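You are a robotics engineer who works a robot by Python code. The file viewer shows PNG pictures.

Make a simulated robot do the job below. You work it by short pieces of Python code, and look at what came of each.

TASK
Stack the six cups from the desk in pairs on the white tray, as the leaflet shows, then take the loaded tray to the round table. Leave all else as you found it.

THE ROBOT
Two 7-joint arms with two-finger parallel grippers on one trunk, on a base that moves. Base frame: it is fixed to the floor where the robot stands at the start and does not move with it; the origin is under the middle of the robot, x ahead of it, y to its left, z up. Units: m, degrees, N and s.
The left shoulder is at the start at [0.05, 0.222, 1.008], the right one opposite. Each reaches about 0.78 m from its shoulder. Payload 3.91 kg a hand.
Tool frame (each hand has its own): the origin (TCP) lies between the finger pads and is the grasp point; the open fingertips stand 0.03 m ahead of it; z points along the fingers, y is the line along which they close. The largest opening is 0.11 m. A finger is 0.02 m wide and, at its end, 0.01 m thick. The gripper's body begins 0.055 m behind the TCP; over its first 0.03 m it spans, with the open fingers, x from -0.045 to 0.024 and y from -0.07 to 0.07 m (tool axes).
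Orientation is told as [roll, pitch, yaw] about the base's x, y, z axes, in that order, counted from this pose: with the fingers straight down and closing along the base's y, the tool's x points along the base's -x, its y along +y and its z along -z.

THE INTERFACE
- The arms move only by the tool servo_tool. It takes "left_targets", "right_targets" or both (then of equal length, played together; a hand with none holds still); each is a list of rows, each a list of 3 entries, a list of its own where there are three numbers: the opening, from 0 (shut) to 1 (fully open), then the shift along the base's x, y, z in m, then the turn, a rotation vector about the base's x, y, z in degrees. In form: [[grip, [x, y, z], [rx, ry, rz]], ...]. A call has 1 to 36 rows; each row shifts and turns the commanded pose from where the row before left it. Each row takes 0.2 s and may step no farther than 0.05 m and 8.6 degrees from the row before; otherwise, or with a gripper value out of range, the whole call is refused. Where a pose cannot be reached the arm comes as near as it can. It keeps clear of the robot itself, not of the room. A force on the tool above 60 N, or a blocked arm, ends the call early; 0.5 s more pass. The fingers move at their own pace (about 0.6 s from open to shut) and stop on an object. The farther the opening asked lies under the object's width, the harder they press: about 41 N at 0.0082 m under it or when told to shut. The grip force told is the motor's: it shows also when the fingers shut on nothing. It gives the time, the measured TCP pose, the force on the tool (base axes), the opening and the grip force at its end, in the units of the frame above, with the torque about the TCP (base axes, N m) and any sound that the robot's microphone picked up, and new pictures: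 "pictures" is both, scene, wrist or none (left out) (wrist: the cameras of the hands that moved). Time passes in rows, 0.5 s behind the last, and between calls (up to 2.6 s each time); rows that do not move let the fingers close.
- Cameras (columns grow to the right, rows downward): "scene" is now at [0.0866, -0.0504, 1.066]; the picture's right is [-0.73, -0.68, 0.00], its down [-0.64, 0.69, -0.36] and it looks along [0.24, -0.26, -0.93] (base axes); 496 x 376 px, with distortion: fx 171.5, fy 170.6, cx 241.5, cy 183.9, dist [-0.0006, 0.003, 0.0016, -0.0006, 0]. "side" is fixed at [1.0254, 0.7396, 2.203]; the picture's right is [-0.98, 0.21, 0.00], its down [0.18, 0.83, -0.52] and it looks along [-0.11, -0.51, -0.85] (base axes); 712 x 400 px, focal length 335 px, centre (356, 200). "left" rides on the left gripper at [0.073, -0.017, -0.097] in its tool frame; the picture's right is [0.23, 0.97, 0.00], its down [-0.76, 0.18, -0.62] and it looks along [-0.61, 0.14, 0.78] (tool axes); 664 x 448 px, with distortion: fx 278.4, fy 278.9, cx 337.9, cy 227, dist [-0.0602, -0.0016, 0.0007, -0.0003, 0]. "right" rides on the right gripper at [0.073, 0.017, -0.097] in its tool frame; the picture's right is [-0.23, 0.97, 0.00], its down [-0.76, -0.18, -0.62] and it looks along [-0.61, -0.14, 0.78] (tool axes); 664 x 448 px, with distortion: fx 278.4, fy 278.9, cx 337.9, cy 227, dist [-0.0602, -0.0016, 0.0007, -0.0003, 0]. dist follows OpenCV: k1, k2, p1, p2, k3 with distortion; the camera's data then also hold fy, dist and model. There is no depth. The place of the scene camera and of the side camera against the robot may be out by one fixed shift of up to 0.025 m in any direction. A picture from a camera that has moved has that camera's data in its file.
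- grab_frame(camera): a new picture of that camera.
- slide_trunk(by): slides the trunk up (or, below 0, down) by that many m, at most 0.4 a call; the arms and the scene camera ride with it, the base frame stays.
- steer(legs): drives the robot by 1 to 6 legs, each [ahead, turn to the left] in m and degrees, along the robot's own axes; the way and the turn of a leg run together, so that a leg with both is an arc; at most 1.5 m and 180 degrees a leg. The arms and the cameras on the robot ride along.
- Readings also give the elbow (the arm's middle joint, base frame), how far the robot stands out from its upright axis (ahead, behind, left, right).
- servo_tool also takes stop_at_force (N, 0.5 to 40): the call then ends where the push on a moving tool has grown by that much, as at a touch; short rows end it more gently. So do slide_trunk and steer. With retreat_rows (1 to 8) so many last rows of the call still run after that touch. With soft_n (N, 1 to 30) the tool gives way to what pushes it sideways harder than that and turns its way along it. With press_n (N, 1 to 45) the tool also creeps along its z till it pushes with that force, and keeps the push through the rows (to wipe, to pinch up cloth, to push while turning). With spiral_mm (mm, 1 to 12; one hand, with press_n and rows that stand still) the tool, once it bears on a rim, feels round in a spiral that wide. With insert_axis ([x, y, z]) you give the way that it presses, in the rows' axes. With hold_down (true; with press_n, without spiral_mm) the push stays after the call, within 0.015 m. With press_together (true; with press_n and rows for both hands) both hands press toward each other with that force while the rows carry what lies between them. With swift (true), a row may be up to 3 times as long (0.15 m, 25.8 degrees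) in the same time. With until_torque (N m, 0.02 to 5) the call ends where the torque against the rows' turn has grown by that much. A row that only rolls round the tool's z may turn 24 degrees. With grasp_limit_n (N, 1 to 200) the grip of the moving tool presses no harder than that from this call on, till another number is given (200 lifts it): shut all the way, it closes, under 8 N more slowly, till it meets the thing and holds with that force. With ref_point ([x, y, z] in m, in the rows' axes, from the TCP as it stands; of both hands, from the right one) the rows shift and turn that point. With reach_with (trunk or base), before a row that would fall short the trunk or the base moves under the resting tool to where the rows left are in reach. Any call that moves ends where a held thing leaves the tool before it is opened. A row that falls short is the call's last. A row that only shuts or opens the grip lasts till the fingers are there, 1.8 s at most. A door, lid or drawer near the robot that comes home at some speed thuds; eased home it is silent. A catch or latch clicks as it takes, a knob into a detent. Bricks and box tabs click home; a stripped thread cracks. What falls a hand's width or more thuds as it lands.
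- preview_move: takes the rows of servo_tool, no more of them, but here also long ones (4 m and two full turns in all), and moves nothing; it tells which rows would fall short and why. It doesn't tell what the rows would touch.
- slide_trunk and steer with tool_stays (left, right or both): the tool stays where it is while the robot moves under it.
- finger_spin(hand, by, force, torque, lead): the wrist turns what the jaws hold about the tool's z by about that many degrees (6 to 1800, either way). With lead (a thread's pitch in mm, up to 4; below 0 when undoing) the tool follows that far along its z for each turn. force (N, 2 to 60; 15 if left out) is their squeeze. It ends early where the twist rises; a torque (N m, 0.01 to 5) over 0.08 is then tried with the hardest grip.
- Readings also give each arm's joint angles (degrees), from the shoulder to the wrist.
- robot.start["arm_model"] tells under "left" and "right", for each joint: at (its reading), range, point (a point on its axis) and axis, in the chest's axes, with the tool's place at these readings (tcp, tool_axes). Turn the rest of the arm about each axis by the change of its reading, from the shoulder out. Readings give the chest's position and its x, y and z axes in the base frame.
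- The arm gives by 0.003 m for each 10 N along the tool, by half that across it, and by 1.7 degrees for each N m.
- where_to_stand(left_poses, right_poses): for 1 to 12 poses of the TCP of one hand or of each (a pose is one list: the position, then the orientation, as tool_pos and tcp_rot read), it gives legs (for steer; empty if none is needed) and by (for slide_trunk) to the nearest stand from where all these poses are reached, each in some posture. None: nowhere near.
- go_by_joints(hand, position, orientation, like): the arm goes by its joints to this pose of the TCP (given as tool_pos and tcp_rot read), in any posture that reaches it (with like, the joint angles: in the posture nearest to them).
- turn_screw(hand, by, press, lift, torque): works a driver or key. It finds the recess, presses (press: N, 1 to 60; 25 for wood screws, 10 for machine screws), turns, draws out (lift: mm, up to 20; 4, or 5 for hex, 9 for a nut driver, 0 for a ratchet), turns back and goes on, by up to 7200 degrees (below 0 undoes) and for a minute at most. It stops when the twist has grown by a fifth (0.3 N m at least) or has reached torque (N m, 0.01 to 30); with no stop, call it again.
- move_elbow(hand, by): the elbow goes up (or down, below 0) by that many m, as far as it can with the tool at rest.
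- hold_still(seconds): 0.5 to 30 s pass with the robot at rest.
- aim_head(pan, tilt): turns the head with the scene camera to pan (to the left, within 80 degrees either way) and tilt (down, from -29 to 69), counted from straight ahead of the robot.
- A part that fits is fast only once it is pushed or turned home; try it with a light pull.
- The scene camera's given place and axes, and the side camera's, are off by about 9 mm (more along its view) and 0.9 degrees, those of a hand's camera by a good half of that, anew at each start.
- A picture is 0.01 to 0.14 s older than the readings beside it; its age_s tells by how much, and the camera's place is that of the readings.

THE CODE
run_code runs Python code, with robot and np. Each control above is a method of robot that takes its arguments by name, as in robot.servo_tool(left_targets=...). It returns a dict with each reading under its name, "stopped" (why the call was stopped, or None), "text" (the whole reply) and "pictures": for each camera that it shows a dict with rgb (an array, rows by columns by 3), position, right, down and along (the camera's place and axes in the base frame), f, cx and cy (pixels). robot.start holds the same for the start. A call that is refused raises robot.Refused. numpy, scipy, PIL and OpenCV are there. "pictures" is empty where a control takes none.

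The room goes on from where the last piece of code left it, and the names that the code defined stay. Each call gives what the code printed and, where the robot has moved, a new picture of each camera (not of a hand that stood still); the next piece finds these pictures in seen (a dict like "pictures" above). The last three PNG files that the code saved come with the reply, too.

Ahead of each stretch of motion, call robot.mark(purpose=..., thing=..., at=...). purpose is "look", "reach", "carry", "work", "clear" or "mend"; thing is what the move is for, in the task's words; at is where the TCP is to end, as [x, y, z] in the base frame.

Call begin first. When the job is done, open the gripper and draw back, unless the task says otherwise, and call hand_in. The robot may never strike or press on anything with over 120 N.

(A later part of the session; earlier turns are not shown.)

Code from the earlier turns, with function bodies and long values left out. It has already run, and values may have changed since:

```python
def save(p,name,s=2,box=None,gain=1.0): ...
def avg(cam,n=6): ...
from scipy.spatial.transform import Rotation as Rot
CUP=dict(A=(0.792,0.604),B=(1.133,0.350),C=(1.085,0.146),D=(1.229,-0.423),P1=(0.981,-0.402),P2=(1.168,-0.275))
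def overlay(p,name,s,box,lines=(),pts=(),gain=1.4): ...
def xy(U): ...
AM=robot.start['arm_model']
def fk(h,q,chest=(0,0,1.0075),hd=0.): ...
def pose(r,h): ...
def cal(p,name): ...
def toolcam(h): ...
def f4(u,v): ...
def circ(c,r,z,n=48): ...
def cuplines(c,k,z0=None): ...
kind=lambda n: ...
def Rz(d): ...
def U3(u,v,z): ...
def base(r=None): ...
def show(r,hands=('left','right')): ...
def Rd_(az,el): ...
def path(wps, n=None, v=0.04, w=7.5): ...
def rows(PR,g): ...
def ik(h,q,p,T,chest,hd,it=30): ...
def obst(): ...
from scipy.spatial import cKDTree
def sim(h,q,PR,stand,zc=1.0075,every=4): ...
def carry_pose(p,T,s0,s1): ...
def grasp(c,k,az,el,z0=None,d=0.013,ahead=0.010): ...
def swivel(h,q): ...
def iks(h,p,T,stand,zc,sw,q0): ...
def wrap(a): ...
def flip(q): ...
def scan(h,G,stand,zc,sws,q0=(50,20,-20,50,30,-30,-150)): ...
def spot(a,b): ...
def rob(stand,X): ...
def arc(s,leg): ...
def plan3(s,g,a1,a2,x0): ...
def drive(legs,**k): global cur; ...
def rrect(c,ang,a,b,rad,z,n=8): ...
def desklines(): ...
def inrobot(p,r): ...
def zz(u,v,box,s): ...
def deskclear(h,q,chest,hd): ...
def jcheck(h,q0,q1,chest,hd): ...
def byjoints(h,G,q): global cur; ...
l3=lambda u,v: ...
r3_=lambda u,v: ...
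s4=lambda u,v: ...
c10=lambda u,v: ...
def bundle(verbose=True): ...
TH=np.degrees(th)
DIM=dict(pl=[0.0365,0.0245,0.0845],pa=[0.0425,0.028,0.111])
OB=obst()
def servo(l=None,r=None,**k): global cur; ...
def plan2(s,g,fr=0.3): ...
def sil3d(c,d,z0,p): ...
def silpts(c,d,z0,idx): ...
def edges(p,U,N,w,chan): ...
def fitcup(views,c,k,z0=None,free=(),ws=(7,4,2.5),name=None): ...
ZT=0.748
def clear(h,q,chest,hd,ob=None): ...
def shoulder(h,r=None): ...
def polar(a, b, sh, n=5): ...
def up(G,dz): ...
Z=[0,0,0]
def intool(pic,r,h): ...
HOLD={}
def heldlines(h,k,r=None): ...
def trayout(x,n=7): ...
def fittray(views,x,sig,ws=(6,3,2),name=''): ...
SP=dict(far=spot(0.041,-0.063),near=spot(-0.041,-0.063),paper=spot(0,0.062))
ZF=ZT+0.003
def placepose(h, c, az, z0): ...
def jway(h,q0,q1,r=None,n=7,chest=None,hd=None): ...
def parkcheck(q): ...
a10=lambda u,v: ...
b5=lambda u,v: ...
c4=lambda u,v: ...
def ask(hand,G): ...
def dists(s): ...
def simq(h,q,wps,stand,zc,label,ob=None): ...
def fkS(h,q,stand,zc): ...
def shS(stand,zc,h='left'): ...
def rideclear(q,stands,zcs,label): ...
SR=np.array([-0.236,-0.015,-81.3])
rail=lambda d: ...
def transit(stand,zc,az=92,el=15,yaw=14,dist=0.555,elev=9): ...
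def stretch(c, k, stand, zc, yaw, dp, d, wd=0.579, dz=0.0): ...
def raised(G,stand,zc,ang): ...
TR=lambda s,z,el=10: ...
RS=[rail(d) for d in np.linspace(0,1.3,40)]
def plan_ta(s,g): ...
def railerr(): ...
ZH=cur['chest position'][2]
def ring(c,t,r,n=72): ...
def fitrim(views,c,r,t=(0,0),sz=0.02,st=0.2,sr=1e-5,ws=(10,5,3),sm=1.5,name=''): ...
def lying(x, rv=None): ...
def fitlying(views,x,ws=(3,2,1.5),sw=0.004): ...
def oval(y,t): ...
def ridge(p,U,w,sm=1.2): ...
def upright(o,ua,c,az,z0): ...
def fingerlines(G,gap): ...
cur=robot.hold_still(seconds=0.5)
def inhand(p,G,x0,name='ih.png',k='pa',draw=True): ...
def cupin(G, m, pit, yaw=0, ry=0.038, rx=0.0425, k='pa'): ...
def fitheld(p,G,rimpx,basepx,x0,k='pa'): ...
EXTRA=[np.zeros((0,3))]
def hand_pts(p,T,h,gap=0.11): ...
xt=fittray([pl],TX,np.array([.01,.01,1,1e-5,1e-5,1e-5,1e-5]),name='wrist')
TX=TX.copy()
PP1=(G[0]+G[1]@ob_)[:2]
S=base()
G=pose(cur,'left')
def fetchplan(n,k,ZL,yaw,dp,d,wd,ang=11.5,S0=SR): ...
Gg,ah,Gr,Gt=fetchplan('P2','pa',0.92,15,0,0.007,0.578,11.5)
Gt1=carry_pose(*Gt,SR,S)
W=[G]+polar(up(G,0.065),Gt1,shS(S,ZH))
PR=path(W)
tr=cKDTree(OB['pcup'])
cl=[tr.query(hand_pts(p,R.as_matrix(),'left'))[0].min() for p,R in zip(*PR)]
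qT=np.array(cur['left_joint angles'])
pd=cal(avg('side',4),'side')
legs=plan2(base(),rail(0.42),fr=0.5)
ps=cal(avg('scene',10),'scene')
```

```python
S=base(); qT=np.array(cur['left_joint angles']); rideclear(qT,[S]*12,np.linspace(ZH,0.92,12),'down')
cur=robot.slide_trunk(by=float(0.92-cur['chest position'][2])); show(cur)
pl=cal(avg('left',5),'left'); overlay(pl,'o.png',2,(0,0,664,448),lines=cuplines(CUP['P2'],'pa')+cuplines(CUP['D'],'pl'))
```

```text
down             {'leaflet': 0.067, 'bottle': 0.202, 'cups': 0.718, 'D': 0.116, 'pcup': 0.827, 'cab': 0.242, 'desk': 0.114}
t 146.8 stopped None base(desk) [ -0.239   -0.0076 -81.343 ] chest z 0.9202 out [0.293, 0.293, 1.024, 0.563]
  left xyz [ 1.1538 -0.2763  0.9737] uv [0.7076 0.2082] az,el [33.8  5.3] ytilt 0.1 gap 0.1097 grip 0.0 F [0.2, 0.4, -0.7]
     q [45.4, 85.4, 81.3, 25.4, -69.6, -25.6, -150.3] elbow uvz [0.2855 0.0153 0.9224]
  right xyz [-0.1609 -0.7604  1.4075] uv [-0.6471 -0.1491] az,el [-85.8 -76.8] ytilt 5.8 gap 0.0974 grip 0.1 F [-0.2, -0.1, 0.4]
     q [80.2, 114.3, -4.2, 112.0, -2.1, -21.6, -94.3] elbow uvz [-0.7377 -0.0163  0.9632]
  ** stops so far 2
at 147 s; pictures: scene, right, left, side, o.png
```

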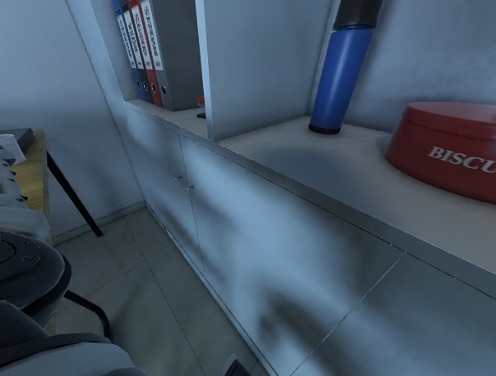

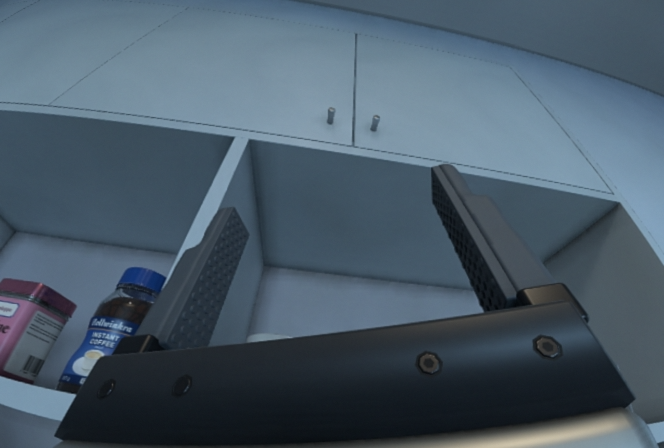

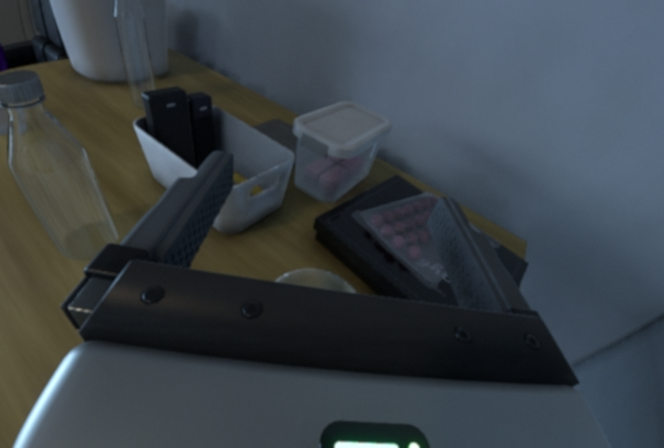

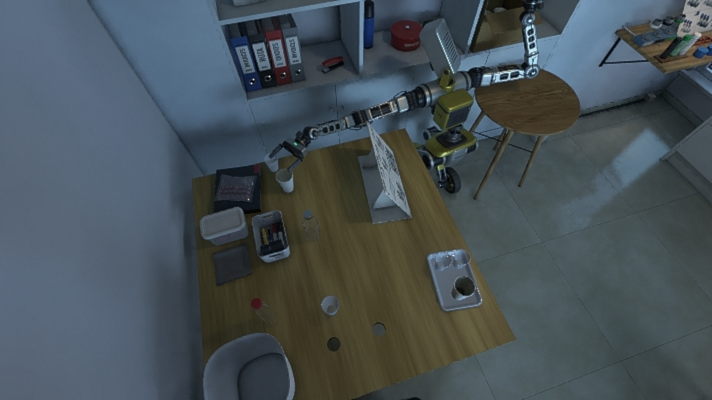

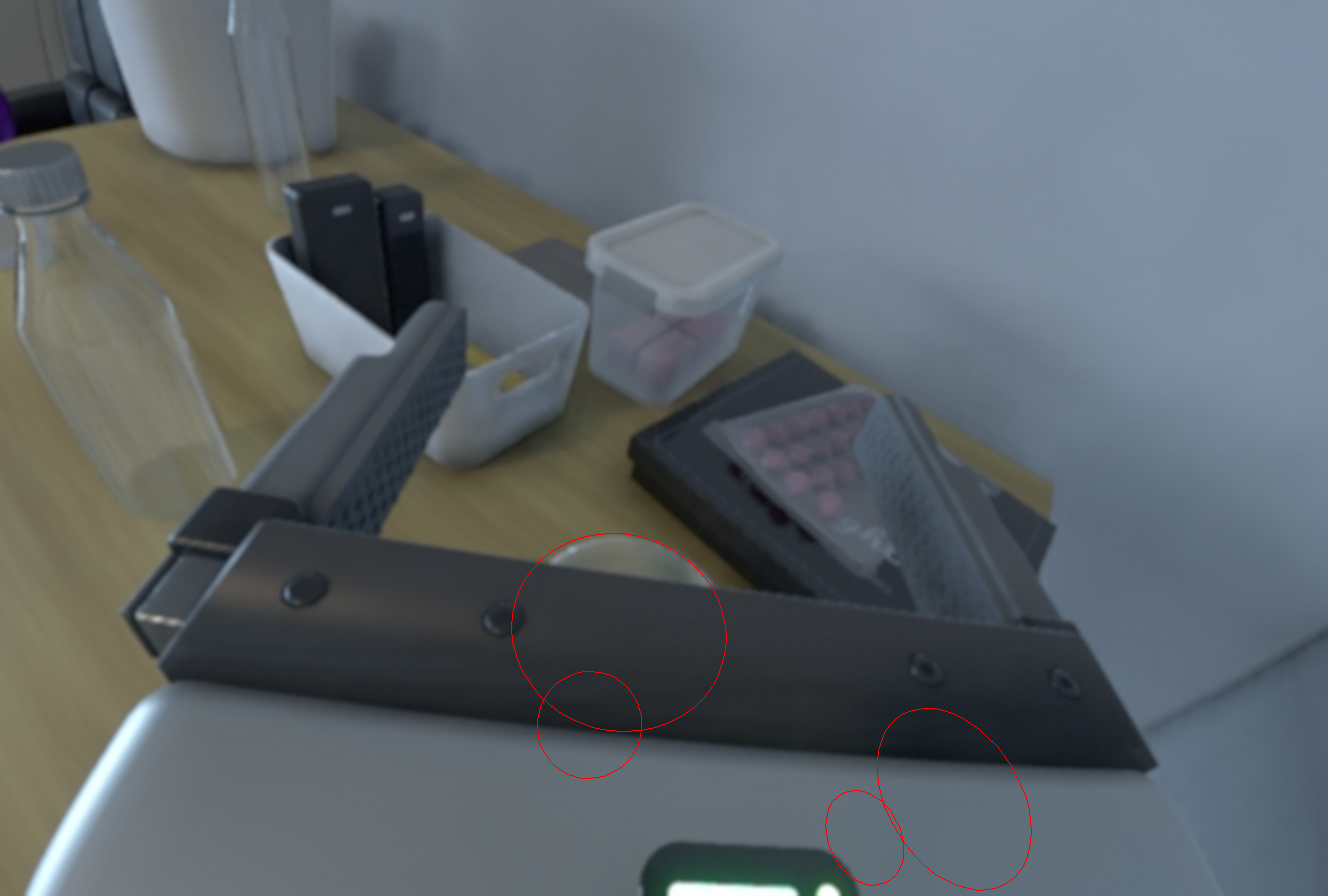

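```python
S=base(); q0=np.array(cur['left_joint angles']); G=pose(cur,'left'); ZC=cur['chest position'][2]
a,B,P,A=fk('left',q0,np.r_[xy(S[:2]),ZC],S[2]+TH); print('fk err',a-G[0],'wd now',np.linalg.norm(G[0]-0.19*G[1][:,2]-shS(S,ZC)), 'range',AM['left']['range'])
for yaw,wd in ((15,0.578),(15,0.581),(13,0.581),(13,0.584),(11,0.581)):
    Gg,ah=stretch(CUP['P2'],'pa',S,ZC,yaw,0,0.007,wd); W=polar(G,Gg,shS(S,ZC),3)
    print(yaw,wd,'ahead %.4f'%ah); simq('left',q0,W,S,ZC,'g'); print('   ',robot.preview_move(left_targets=rows(path(W,v=0.025),1.0))['text'][:300])
```

```text
fk err [-0.0008  0.0019 -0.0024] wd now 0.5807969064977608 range [[-66.0, 170.0], [-23.0, 147.0], [-147.0, 147.0], [2.0, 144.0], [-164.0, 164.0], [-115.0, 115.0], [-172.0, 172.0]]
15 0.578 ahead 0.0240
g                5 [  31.   75.  115.   28. -101.  -12. -134.] sw -55 err 0.000 lim 19 step 12 {'leaflet': 0.084, 'bottle': 0.196, 'cups': 0.715, 'D': 0.049, 'pcup': 0.828, 'cab': 0.241, 'desk': 0.059}
    every row is in reach
15 0.581 ahead 0.0208
g                5 [  26.   77.  118.   25. -106.  -13. -127.] sw -53 err 0.000 lim 21 step 13 {'leaflet': 0.084, 'bottle': 0.195, 'cups': 0.715, 'D': 0.049, 'pcup': 0.828, 'cab': 0.241, 'desk': 0.058}
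    every row is in reach
13 0.581 ahead 0.0183
g                6 [  28.   77.  122.   25. -104.  -10. -135.] sw -59 err 0.000 lim 18 step 11 {'leaflet': 0.084, 'bottle': 0.194, 'cups': 0.711, 'D': 0.051, 'pcup': 0.826, 'cab': 0.241, 'desk': 0.058}
    every row is in reach
13 0.584 ahead 0.0151
g                6 [  18.   79.  128.   20. -111.  -11. -124.] sw -55 err 0.000 lim 19 step 13 {'leaflet': 0.084, 'bottle': 0.193, 'cups': 0.711, 'D': 0.051, 'pcup': 0.826, 'cab': 0.241, 'desk': 0.058}
    every row is in reach
11 0.581 ahead 0.0162
g                6 [  32.   79.  127.   25. -100.   -6. -147.] sw -68 err 0.000 lim 13 step 12 {'leaflet': 0.084, 'bottle': 0.192, 'cups': 0.707, 'D': 0.051, 'pcup': 0.822, 'cab': 0.241, 'desk': 0.058}
    every row is in reach
at 147 s; pictures: scene, side
```

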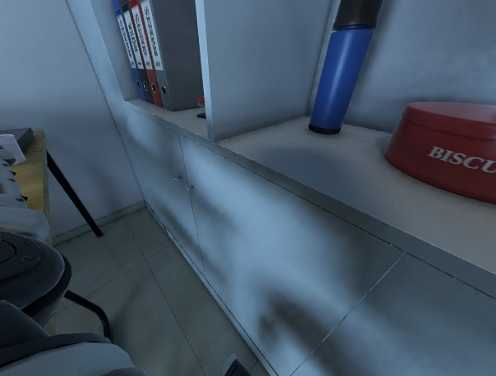

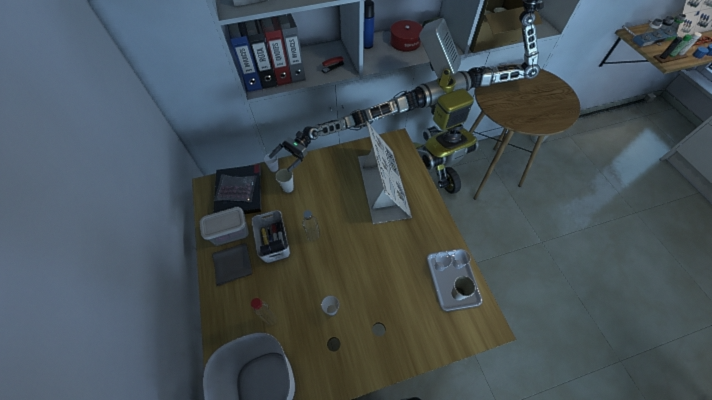

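```python
Gg,ah=stretch(CUP['P2'],'pa',S,ZC,13.5,0,0.007,0.582); W=polar(G,Gg,shS(S,ZC),3); print(ah)
robot.mark(purpose="reach",thing="second paper cup",at=[float(x) for x in Gg[0]])
servo(l=rows(path(W,v=0.022),1.0))
pl2=cal(avg('left',5),'left'); G=pose(cur,'left'); print('miss',Gg[0]-G[0])
xr=fitrim([pl2],np.r_[CUP['P2'],ZT+0.110],0.0412,sz=0.002,st=0.01,name='P2')
print('in tool',G[1].T@(xr[:3]-G[0]))
overlay(pl2,'o.png',2,(0,0,664,448),lines=cuplines(CUP['P2'],'pa')+fingerlines(G,0.11))
```

```text
0.01779437928822204
t 148.9 stopped None base(desk) [ -0.239   -0.0076 -81.343 ] chest z 0.9201 out [0.293, 0.293, 1.027, 0.563]
  left xyz [ 1.1598 -0.2761  0.8523] uv [0.7136 0.2078] az,el [31.4  4.9] ytilt 0.1 gap 0.1097 grip 0.0 F [0.2, 0.6, -0.5]
     q [23.1, 77.3, 123.2, 23.8, -105.3, -10.5, -129.5] elbow uvz [0.2783 0.0094 0.8718]
  ** left joints allow a turn about the tool's z of [70.0, -300.0]
  ** stops so far 2
miss [ 0.0003 -0.      0.0013]
rim P2 c [ 1.1726 -0.2696  0.8601] uv [0.727 0.213] tilt deg [0.5 0. ] r 0.0412 med 0.25 [72]
in tool [0.009  0.0025 0.0134]
at 149 s; pictures: scene, left, side, o.png
```

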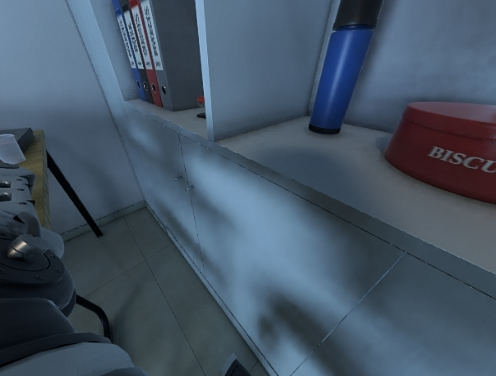

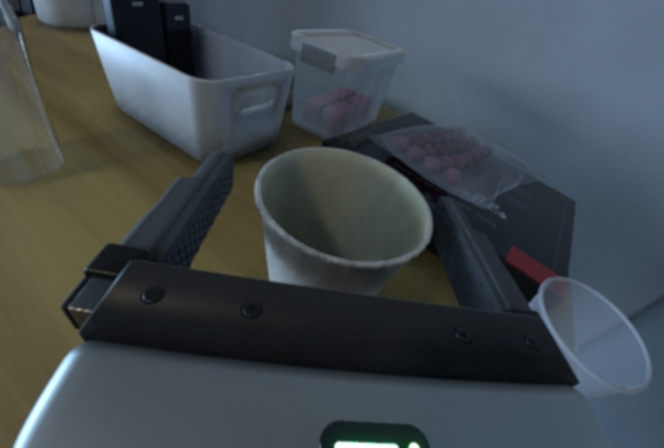

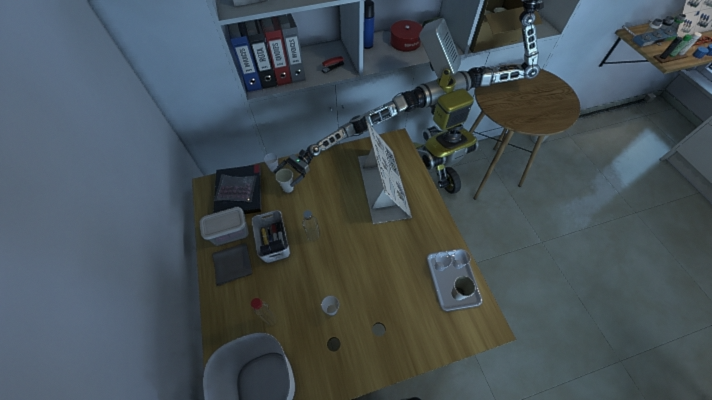

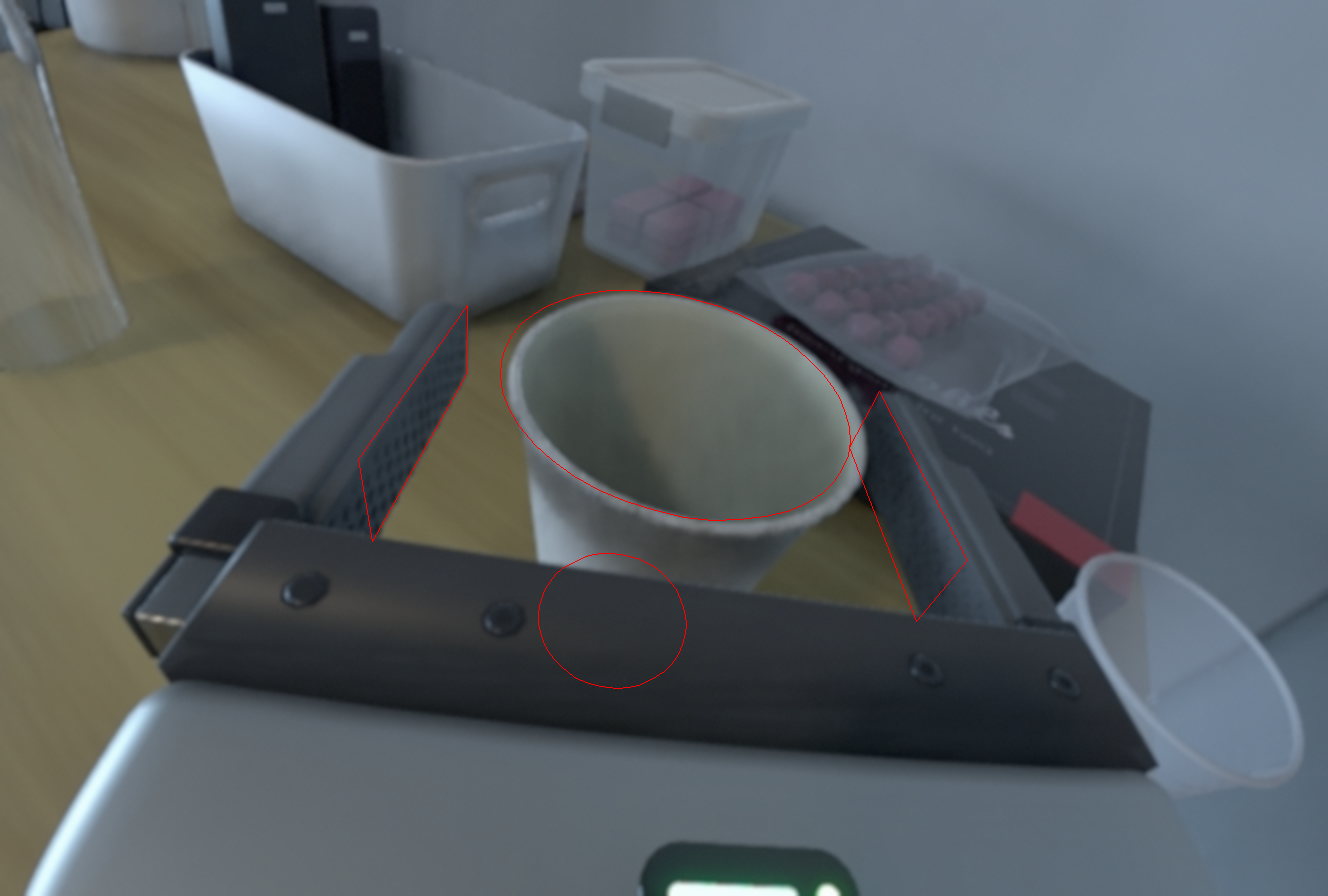

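```python
xD=fitrim([pl2],np.r_[CUP['D'],ZT+0.083],0.034,sz=0.002,st=0.01,ws=(14,8,4),name='D')
dl=G[1]@np.array([0.003,0.0025,0.0])
servo(l=[[1.0,dl.tolist(),Z]]+[[0.0,Z,Z]]*5,grasp_limit_n=2)
pl=cal(avg('left',4),'left'); G=pose(cur,'left'); overlay(pl,'o.png',2,(0,0,664,448),lines=[circ(xr[:2],0.0412,xr[2]),circ(xD[:2],0.034,xD[2])])
print('in tool',G[1].T@(xr[:3]-G[0]))
```

```text
rim D c [ 1.2332 -0.4122  0.832 ] uv [0.7738 0.0654] tilt deg [-0.5 -0. ] r 0.0340 med 0.21 [65]
t 152.0 stopped None base(desk) [ -0.239   -0.0076 -81.343 ] chest z 0.9201 out [0.293, 0.293, 1.022, 0.563]
  left xyz [ 1.1619 -0.2785  0.8546] uv [0.7155 0.2052] az,el [31.4  4.9] ytilt 0.1 gap 0.074 grip 3.1 F [0.2, 0.3, -0.7]
     q [19.4, 77.9, 123.6, 21.7, -106.4, -11.7, -125.2] elbow uvz [0.2809 0.0136 0.875 ]
  ** left_mean force [0.01, 0.0, -0.02]
  ** right_mean force [0.18, 0.01, 0.13]
  ** left joints allow a turn about the tool's z of [70.0, -300.0]
  ** stops so far 2
in tool [ 0.0067 -0.0007  0.0134]
at 152 s; pictures: scene, left, side, o.png
```

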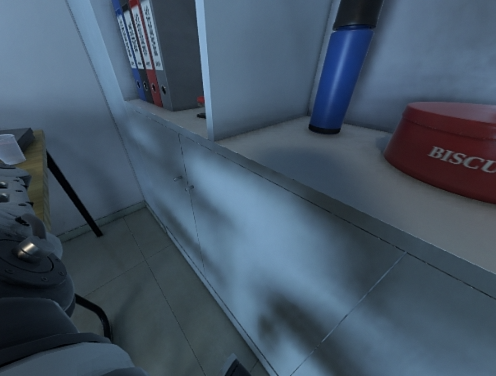

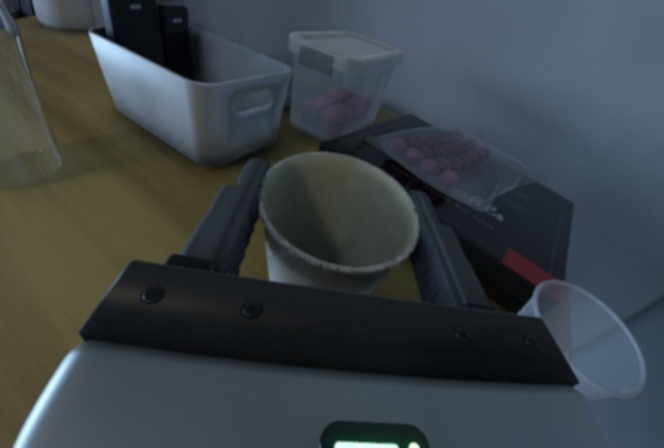

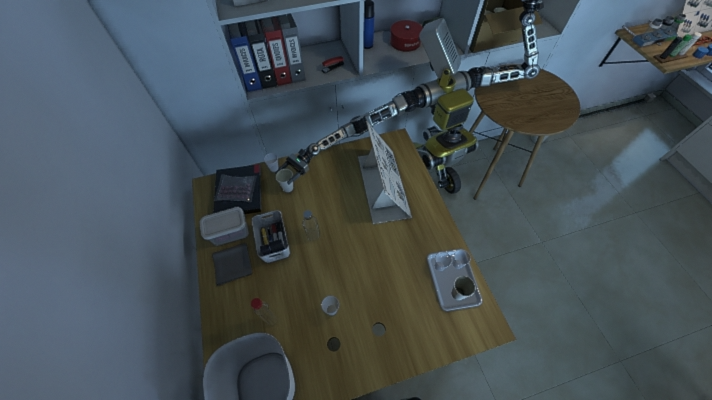

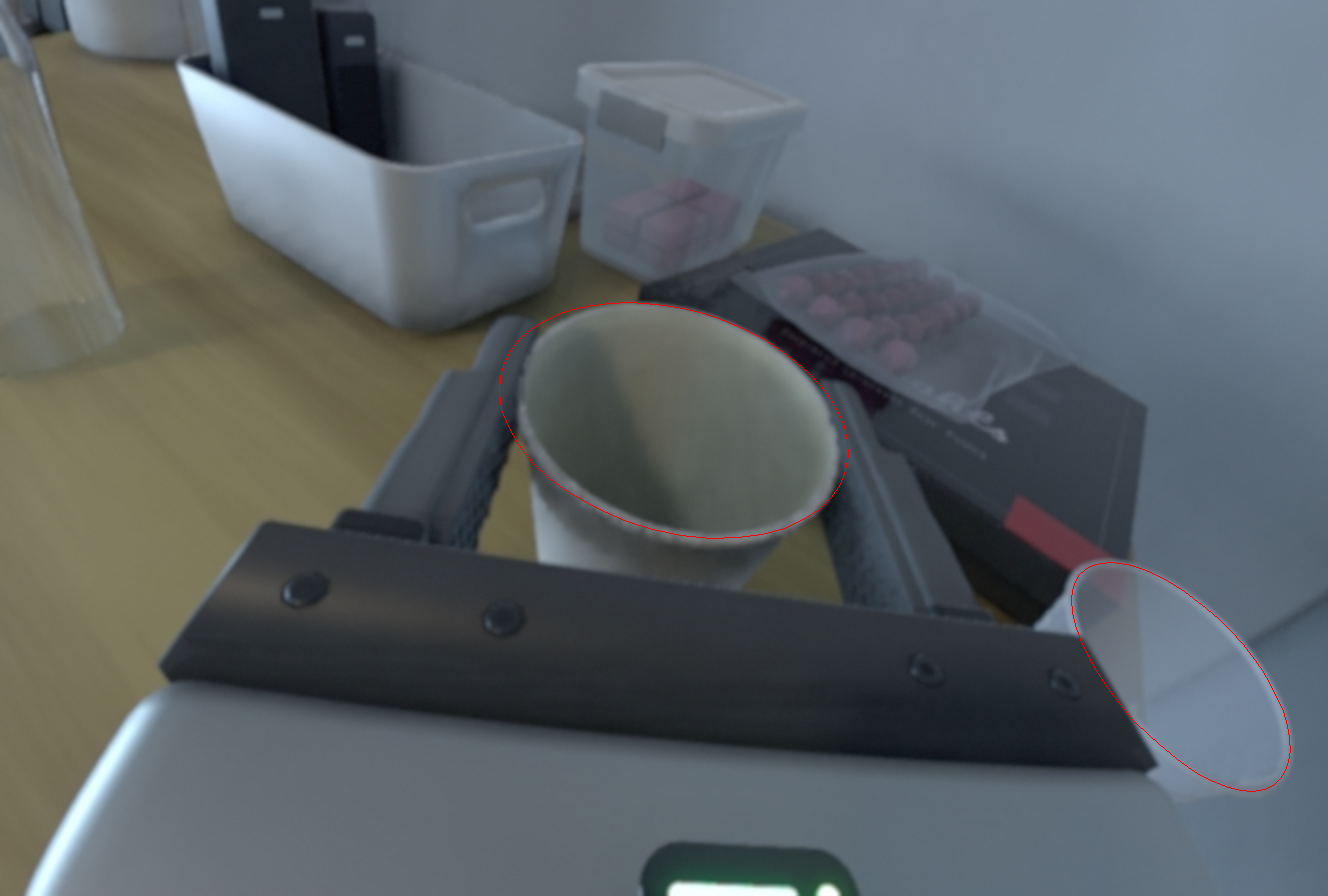

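```python
CUP['D']=xD[:2].copy()
HOLD['left']=(G[1].T@(np.r_[xr[:2],ZT]-G[0])*[1,0,1],G[1].T@np.array([0,0,1.])); print(HOLD['left'])
Gr=raised(G,S,ZC,11.5); W=polar(G,Gr,shS(S,ZC),3); q0=np.array(cur['left_joint angles'])
q=simq('left',q0,W,S,ZC,'lift'); rideclear(q,RS,[ZH]*40,'ride')
robot.mark(purpose="carry",thing="second paper cup",at=[float(PP1[0]),float(PP1[1]),0.875])
servo(l=rows(path(W,v=0.022),0.0))
pl=cal(avg('left',3),'left'); overlay(pl,'o.png',2,(0,0,664,448),lines=heldlines('left','pa'))
qT=np.array(cur['left_joint angles']); rideclear(qT,RS,[ZH]*40,'ride')
for d in (1.10,1.18,1.30):
    s1=arc(S,[-d,0]); G2=fkS('left',qT,s1,ZH)
    for az in (-35,-20,-5,10):
        GP=placepose('left',PP1,az,ZF+0.016)
        q=simq('left',qT,polar(G2,up(GP,0.125),shS(s1,ZH))+[GP],s1,ZH,'d%.2f az%d'%(d,az))
```

```text
(array([-0.105, -0.   ,  0.023]), array([ 0.9963,  0.001 , -0.0854]))
lift             5 [  48.   87.   79.   22.  -68.  -23. -151.] sw -37 err 0.000 lim 19 step 15 {'leaflet': 0.08, 'bottle': 0.196, 'cups': 0.715, 'D': 0.048, 'pcup': 0.83, 'cab': 0.241, 'desk': 0.059}
ride             {'leaflet': 0.076, 'bottle': 0.206, 'cups': 0.253, 'D': 0.332, 'pcup': 0.225, 'cab': 0.234, 'desk': 0.345}
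t 154.0 stopped None base(desk) [ -0.239   -0.0076 -81.343 ] chest z 0.9201 out [0.293, 0.293, 1.019, 0.563]
  left xyz [ 1.1593 -0.2787  0.9725] uv [0.7129 0.2052] az,el [31.6  5. ] ytilt 0.1 gap 0.0739 grip 1.4 F [0.5, -0.5, 0.3]
     q [42.7, 86.9, 84.1, 22.7, -67.1, -23.5, -152.4] elbow uvz [0.282  0.0196 0.9285]
  ** left joints allow a turn about the tool's z of [20.0, -320.0]
  ** stops so far 2
ride             {'leaflet': 0.075, 'bottle': 0.206, 'cups': 0.252, 'D': 0.333, 'pcup': 0.224, 'cab': 0.234, 'desk': 0.345}
d1.10 az-35      20 [ -43.  -14.   48.  126.   15.   -2. -172.] sw 48 err 0.038 lim 0 step 34 {'leaflet': 0.36, 'bottle': 0.596, 'cups': 0.037, 'D': 1.02, 'pcup': 0.014, 'cab': 1.219, 'desk': 0.078}
d1.10 az-20      20 [ -26.  -23.   53.  128.  -26.   -9. -148.] sw 16 err 0.064 lim 0 step 19 {'leaflet': 0.346, 'bottle': 0.57, 'cups': 0.038, 'D': 0.996, 'pcup': 0.017, 'cab': 1.208, 'desk': 0.084}
d1.10 az-5       21 [ -24.  -23.   42.  127.  -73.  -31. -106.] sw 1 err 0.043 lim 0 step 16 {'leaflet': 0.347, 'bottle': 0.538, 'cups': 0.018, 'D': 0.967, 'pcup': 0.014, 'cab': 1.205, 'desk': 0.078}
d1.10 az10       21 [ -14.  -23.   40.  123.  -84.  -47. -104.] sw -13 err 0.001 lim 0 step 16 {'leaflet': 0.343, 'bottle': 0.521, 'cups': 0.004, 'D': 0.951, 'pcup': 0.014, 'cab': 1.164, 'desk': 0.078}
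d1.18 az-35      22 [ -26.  -12.   46.  123.    3.  -11. -172.] sw 19 err 0.001 lim 0 step 16 {'leaflet': 0.36, 'bottle': 0.583, 'cups': 0.037, 'D': 1.007, 'pcup': 0.014, 'cab': 1.219, 'desk': 0.078}
d1.18 az-20      22 [ -11.  -23.   50.  123.  -36.  -14. -151.] sw -10 err 0.011 lim 0 step 14 {'leaflet': 0.35, 'bottle': 0.562, 'cups': 0.042, 'D': 0.987, 'pcup': 0.015, 'cab': 1.214, 'desk': 0.083}
d1.18 az-5       22 [  -7.  -23.   42.  119.  -79.  -32. -113.] sw -19 err 0.000 lim 0 step 14 {'leaflet': 0.347, 'bottle': 0.546, 'cups': 0.018, 'D': 0.971, 'pcup': 0.014, 'cab': 1.215, 'desk': 0.078}
d1.18 az10       22 [   1.  -22.   40.  112.  -94.  -48. -105.] sw -25 err 0.000 lim 0 step 11 {'leaflet': 0.343, 'bottle': 0.536, 'cups': 0.004, 'D': 0.964, 'pcup': 0.014, 'cab': 1.189, 'desk': 0.078}
d1.30 az-35      24 [  -4.  -10.   41.  111.  -17.  -16. -168.] sw -7 err 0.000 lim 0 step 11 {'leaflet': 0.36, 'bottle': 0.589, 'cups': 0.037, 'D': 1.011, 'pcup': 0.014, 'cab': 1.219, 'desk': 0.078}
d1.30 az-20      24 [  13.  -23.   52.  107.  -58.  -12. -147.] sw -34 err 0.008 lim 0 step 10 {'leaflet': 0.352, 'bottle': 0.577, 'cups': 0.044, 'D': 0.999, 'pcup': 0.012, 'cab': 1.215, 'desk': 0.081}
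d1.30 az-5       24 [  14.  -20.   43.  100.  -96.  -34. -108.] sw -32 err 0.000 lim 0 step 13 {'leaflet': 0.347, 'bottle': 0.567, 'cups': 0.018, 'D': 0.99, 'pcup': 0.014, 'cab': 1.215, 'desk': 0.078}
d1.30 az10       25 [  17.  -11.   33.   89.  -99.  -60. -101.] sw -23 err 0.000 lim 9 step 8 {'leaflet': 0.343, 'bottle': 0.56, 'cups': 0.004, 'D': 0.986, 'pcup': 0.014, 'cab': 1.19, 'desk': 0.078}
at 154 s; pictures: scene, left, side, o.png
```

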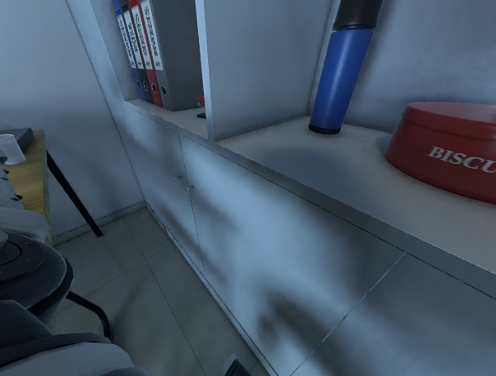

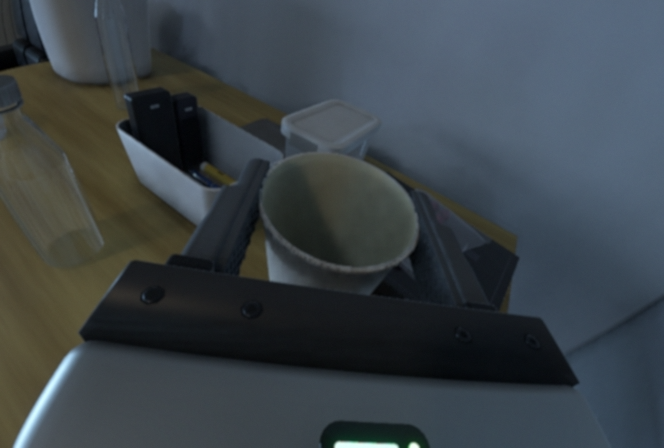

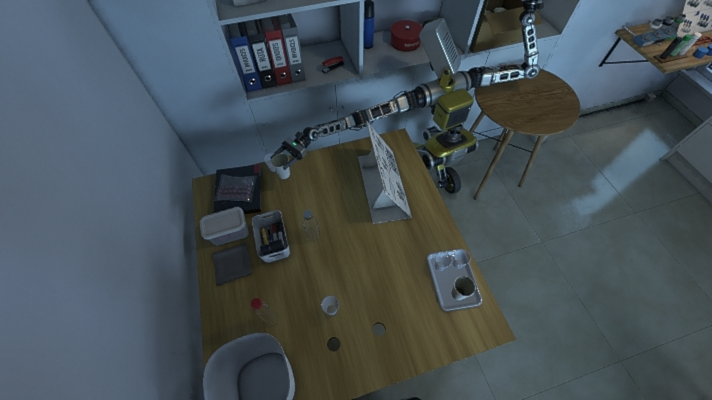

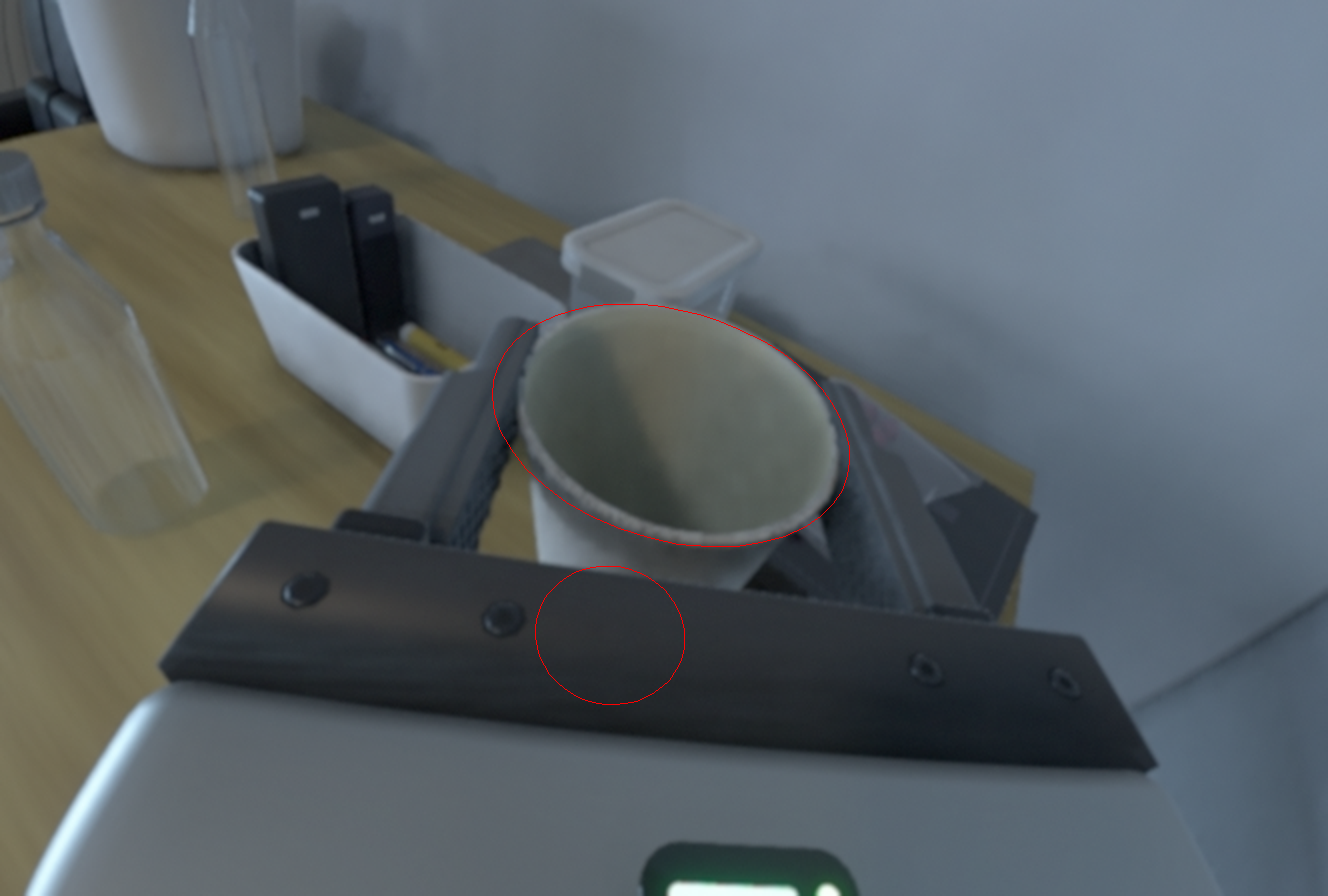

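```python
cur=robot.slide_trunk(by=float(1.147-cur['chest position'][2])); show(cur,('left',))
qT=np.array(cur['left_joint angles']); rideclear(qT,RS,[cur['chest position'][2]]*40,'ride')
assert cur['stopped'] is None and cur['chest position'][2]>1.135
drive([[-1.30,0]]); print(railerr())
ps=cal(avg('scene',8),'scene')
xs=fittray([ps],TX,np.array([.02,.02,3,1e-5,1e-5,1e-5,1e-5]),name='scene')
overlay(ps,'o2.png',7,(120,150,250,270),lines=cuplines(PP1,'pa',ZF)+[trayout(xs)])
```

```text
t 157.3 stopped None base(desk) [ -0.239   -0.0076 -81.343 ] chest z 1.1491 out [0.293, 0.293, 1.02, 0.563]
  left xyz [ 1.1598 -0.2788  1.199 ] uv [0.7134 0.2051] az,el [31.4  4.9] ytilt 0.1 gap 0.0739 grip 2.3 F [-1.4, -0.5, 0.2]
     q [45.2, 86.9, 82.7, 22.6, -68.1, -23.0, -152.4] elbow uvz [0.2843 0.0213 1.151 ]
  ** stops so far 2
ride             {'leaflet': 0.075, 'bottle': 0.205, 'cups': 0.252, 'D': 0.332, 'pcup': 0.224, 'cab': 0.234, 'desk': 0.344}
t 163.8 stopped None base(desk) [ -0.4298   1.2732 -81.843 ] chest z 1.1483 out [0.293, 0.293, 1.02, 0.563]
  left xyz [0.8502 0.975  1.1999] uv [0.5241 1.4826] az,el [31.2  4.9] ytilt 0.0 gap 0.0739 grip 1.6 F [1.0, 0.2, 0.2]
     q [45.0, 87.2, 82.5, 22.1, -68.1, -23.1, -151.9] elbow uvz [0.0912 1.3043 1.1526]
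  right xyz [-0.4725  0.4996  1.6331] uv [-0.8377  1.1348] az,el [-86.3 -76.7] ytilt 5.8 gap 0.0974 grip 0.1 F [0.5, -0.3, -1.1]
     q [80.4, 114.3, -4.6, 112.1, -2.5, -21.6, -93.9] elbow uvz [-0.9273  1.2691  1.1893]
  ** stops so far 2
left of rail 0.0033, to go 1.303, heading -0.54
tray scene [ 0.522   0.3594 -3.1347  0.0908  0.1295  0.0295  0.7628] med px 0.24 [89]
at 164 s; pictures: scene, right, left, side, o2.png
```

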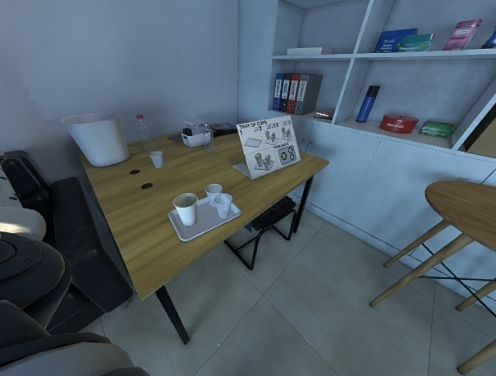

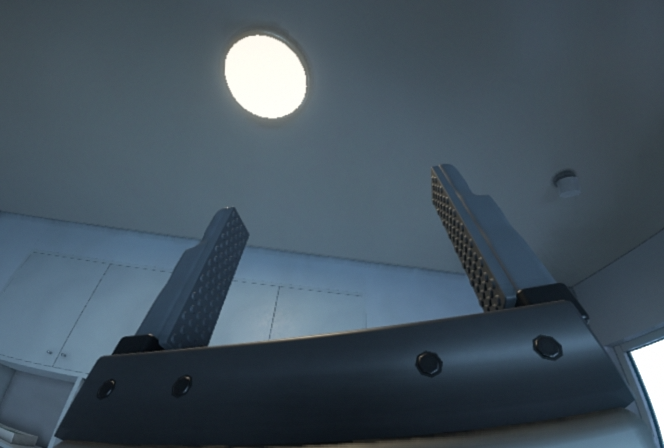

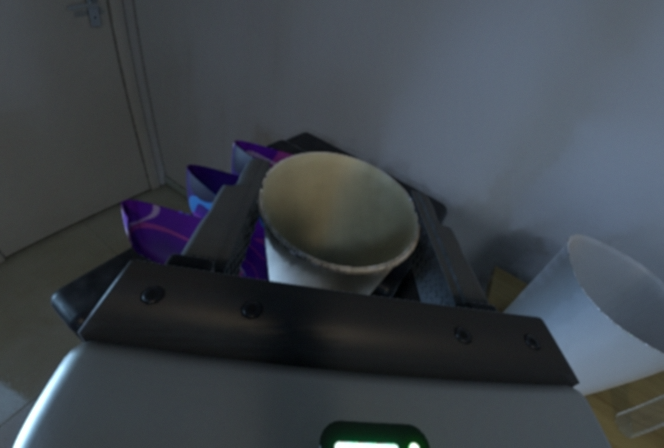

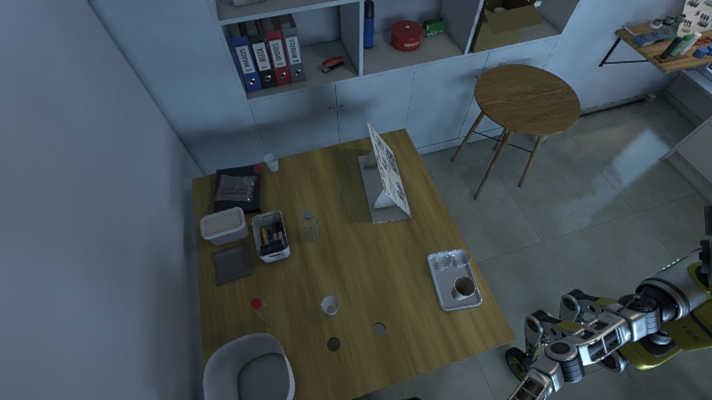

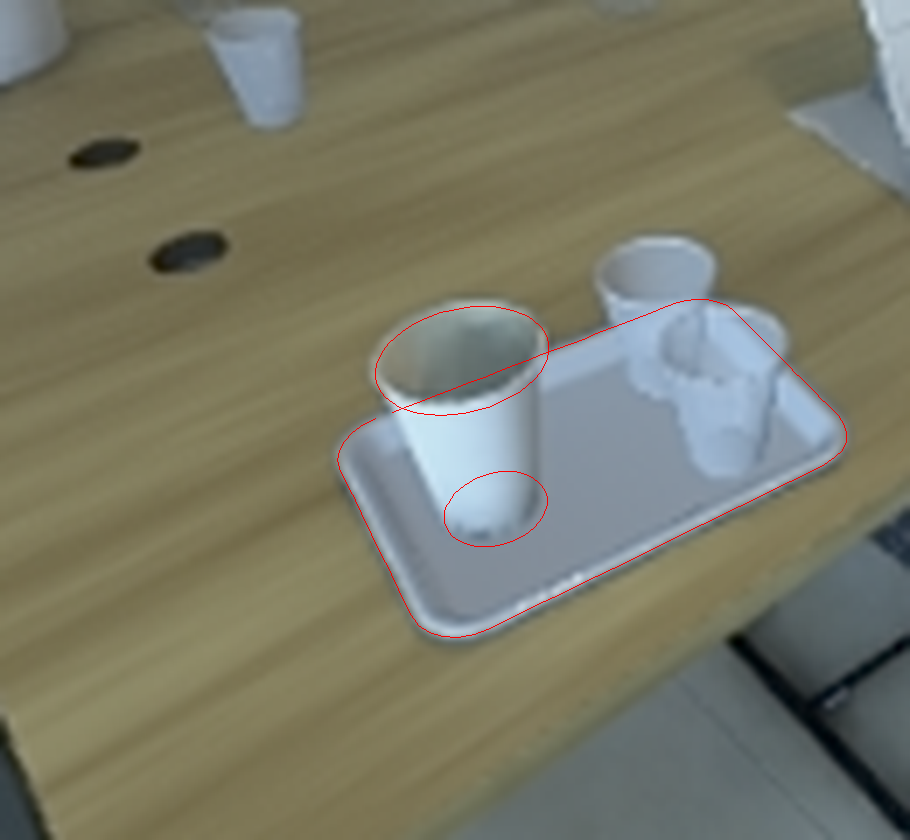

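```python
pd=cal(avg('side',8),'side')
xd=fittray([pd],TX,np.array([.02,.02,3,1e-5,1e-5,1e-5,1e-5]),name='side')
def intray(c,x): return Rz(x[2])[:2,:2].T@(np.array(c[:2])-x[:2])
for p,x,nm in ((ps,xs,'scene'),(pd,xd,'side')):
    r=fitrim([p],np.r_[PP1+x[:2]-TX[:2],ZF+0.110],0.0412,sz=1e-5,st=1e-5,ws=(3,2,1.5),sm=0.7,name=nm); print('   in tray',intray(r,x))
print('by wrist',intray(PP1,xt))
S=base(); ZC=cur['chest position'][2]; G=pose(cur,'left'); qT=np.array(cur['left_joint angles'])
t_=np.linspace(0,2*np.pi,13)[:-1,None]
def setextra(k):
    o,a=HOLD['left']; e1=np.array([0,1.,0]); e2=np.cross(a,e1); d=DIM[k]
    EXTRA[0]=np.vstack([o+a*d[2]*f+(d[1]+(d[0]-d[1])*f)*(np.cos(t_)*e1+np.sin(t_)*e2) for f in (0,.33,.66,1)])
setextra('pa')
for az in (-30,-25,-20,-12):
    GP=placepose('left',PP1,az,ZF+0.016); GH=up(GP,0.11); W=polar(G,up(GH,0.025),shS(S,ZC))+[GH]
    q=simq('left',qT,W,S,ZC,'az%d'%az); q=simq('left',q,[GH,GP],S,ZC,'   down')
    print('   ',robot.preview_move(left_targets=rows(path(W+[GP]),0.0))['text'][:300])
```

```text
tray side [ 0.5156  0.3644 -2.8099  0.0908  0.1295  0.0295  0.7628] med px 0.23 [107]
rim scene c [0.5232 0.4252 0.861 ] uv [0.1464 0.9663] tilt deg [ 0. -0.] r 0.0412 med 0.21 [70]
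   in tray [-0.0024  0.0658]
rim side c [0.5197 0.4292 0.861 ] uv [0.1433 0.9706] tilt deg [0. 0.] r 0.0412 med 0.24 [66]
   in tray [0.0009 0.0649]
by wrist [0.0016 0.065 ]
az-30            21 [   3.   -8.   39.  128.  -21.  -40. -170.] sw -9 err 0.000 lim 0 step 11 {'leaflet': 0.383, 'bottle': 0.583, 'cups': 0.081, 'D': 1.006, 'pcup': 0.021, 'cab': 1.217, 'desk': 0.109}
   down          5 [  -0.  -16.   44.  112.  -27.  -16. -164.] sw -16 err 0.000 lim 2 step 8 {'leaflet': 0.356, 'bottle': 0.628, 'cups': 0.039, 'D': 1.022, 'pcup': 0.005, 'cab': 1.217, 'desk': 0.017}
    every row is in reach
az-25            21 [   7.  -13.   40.  127.  -31.  -39. -169.] sw -17 err 0.000 lim 0 step 10 {'leaflet': 0.379, 'bottle': 0.579, 'cups': 0.081, 'D': 1.002, 'pcup': 0.021, 'cab': 1.216, 'desk': 0.119}
   down          5 [   6.  -21.   48.  111.  -38.  -14. -160.] sw -26 err 0.000 lim 2 step 8 {'leaflet': 0.353, 'bottle': 0.629, 'cups': 0.041, 'D': 1.017, 'pcup': 0.004, 'cab': 1.216, 'desk': 0.017}
    every row is in reach
az-20            21 [  13.  -18.   41.  125.  -40.  -36. -167.] sw -25 err 0.000 lim 0 step 10 {'leaflet': 0.376, 'bottle': 0.575, 'cups': 0.081, 'D': 0.998, 'pcup': 0.021, 'cab': 1.215, 'desk': 0.127}
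   down          5 [  10.  -23.   51.  109.  -59.  -14. -144.] sw -32 err 0.006 lim 0 step 8 {'leaflet': 0.352, 'bottle': 0.626, 'cups': 0.043, 'D': 1.012, 'pcup': 0.006, 'cab': 1.215, 'desk': 0.02}
    every row is in reach
az-12            21 [  19.  -23.   44.  121.  -59.  -33. -157.] sw -34 err 0.000 lim 0 step 10 {'leaflet': 0.372, 'bottle': 0.569, 'cups': 0.081, 'D': 0.993, 'pcup': 0.021, 'cab': 1.214, 'desk': 0.127}
   down          5 [  12.  -23.   47.  106.  -86.  -24. -118.] sw -33 err 0.000 lim 0 step 13 {'leaflet': 0.348, 'bottle': 0.624, 'cups': 0.03, 'D': 1.006, 'pcup': 0.005, 'cab': 1.214, 'desk': 0.017}
    every row is in reach
at 164 s; pictures: scene, side
```

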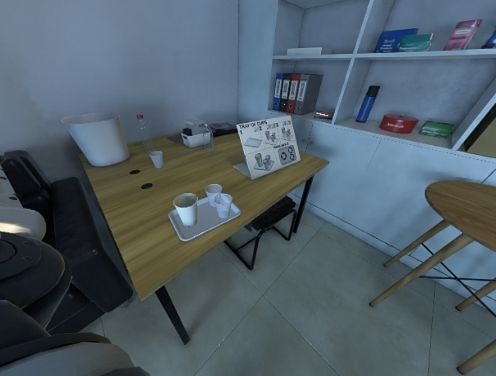

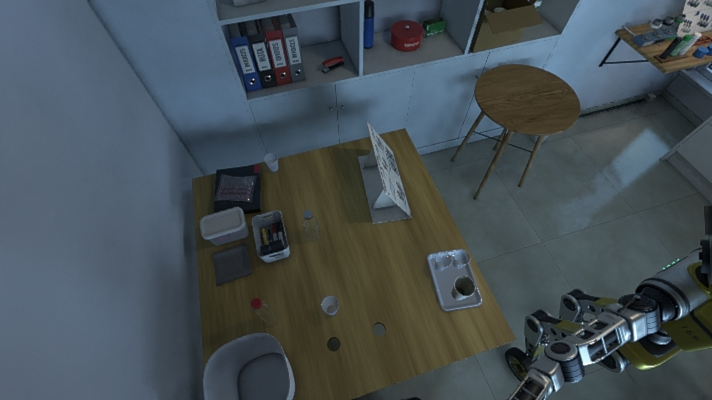

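```python
GP=placepose('left',PP1,-27,ZF+0.016); GH=up(GP,0.11); W=polar(G,up(GH,0.025),shS(S,ZC))+[GH]
robot.mark(purpose="carry",thing="second paper cup",at=[float(x) for x in GP[0]])
servo(l=rows(path(W,v=0.035,w=6.5),0.0))
G=pose(cur,'left'); print('miss',GH[0]-G[0],np.degrees(Rot.from_matrix(GH[1]@G[1].T).as_rotvec()))
pl=cal(avg('left',4),'left'); overlay(pl,'o.png',2,(0,0,664,448),lines=heldlines('left','pa')+[trayout(xt)]+cuplines(PP1,'pa',ZF)+cuplines(SP['far'],'pl',ZF)+cuplines(SP['near'],'pl',ZF))
ps=cal(avg('scene',6),'scene'); overlay(ps,'o2.png',7,(120,120,250,250),lines=heldlines('left','pa')+cuplines(PP1,'pa',ZF))
pd=cal(avg('side',6),'side'); overlay(pd,'o3.png',8,(410,230,530,330),lines=heldlines('left','pa')+cuplines(PP1,'pa',ZF))
```

```text
t 169.0 stopped None base(desk) [ -0.4299   1.2735 -81.843 ] chest z 1.1475 out [0.435, 0.293, 0.565, 0.563]
  left xyz [0.5089 0.4312 0.9843] uv [0.1327 0.9736] az,el [-27.    4.8] ytilt 0.0 gap 0.0739 grip 1.8 F [-0.7, -0.1, 0.4]
     q [-7.5, 9.6, 25.7, 126.9, -36.4, -52.4, -139.6] elbow uvz [-0.1478  1.2884  0.8567]
  ** left joints allow a turn about the tool's z of [100.0, -30.0]
  ** stops so far 2
miss [-0.0015 -0.0012 -0.0007] [0.0122 0.1024 0.0415]
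at 169 s; pictures: scene, left, side, o.png, o2.png, o3.png
```

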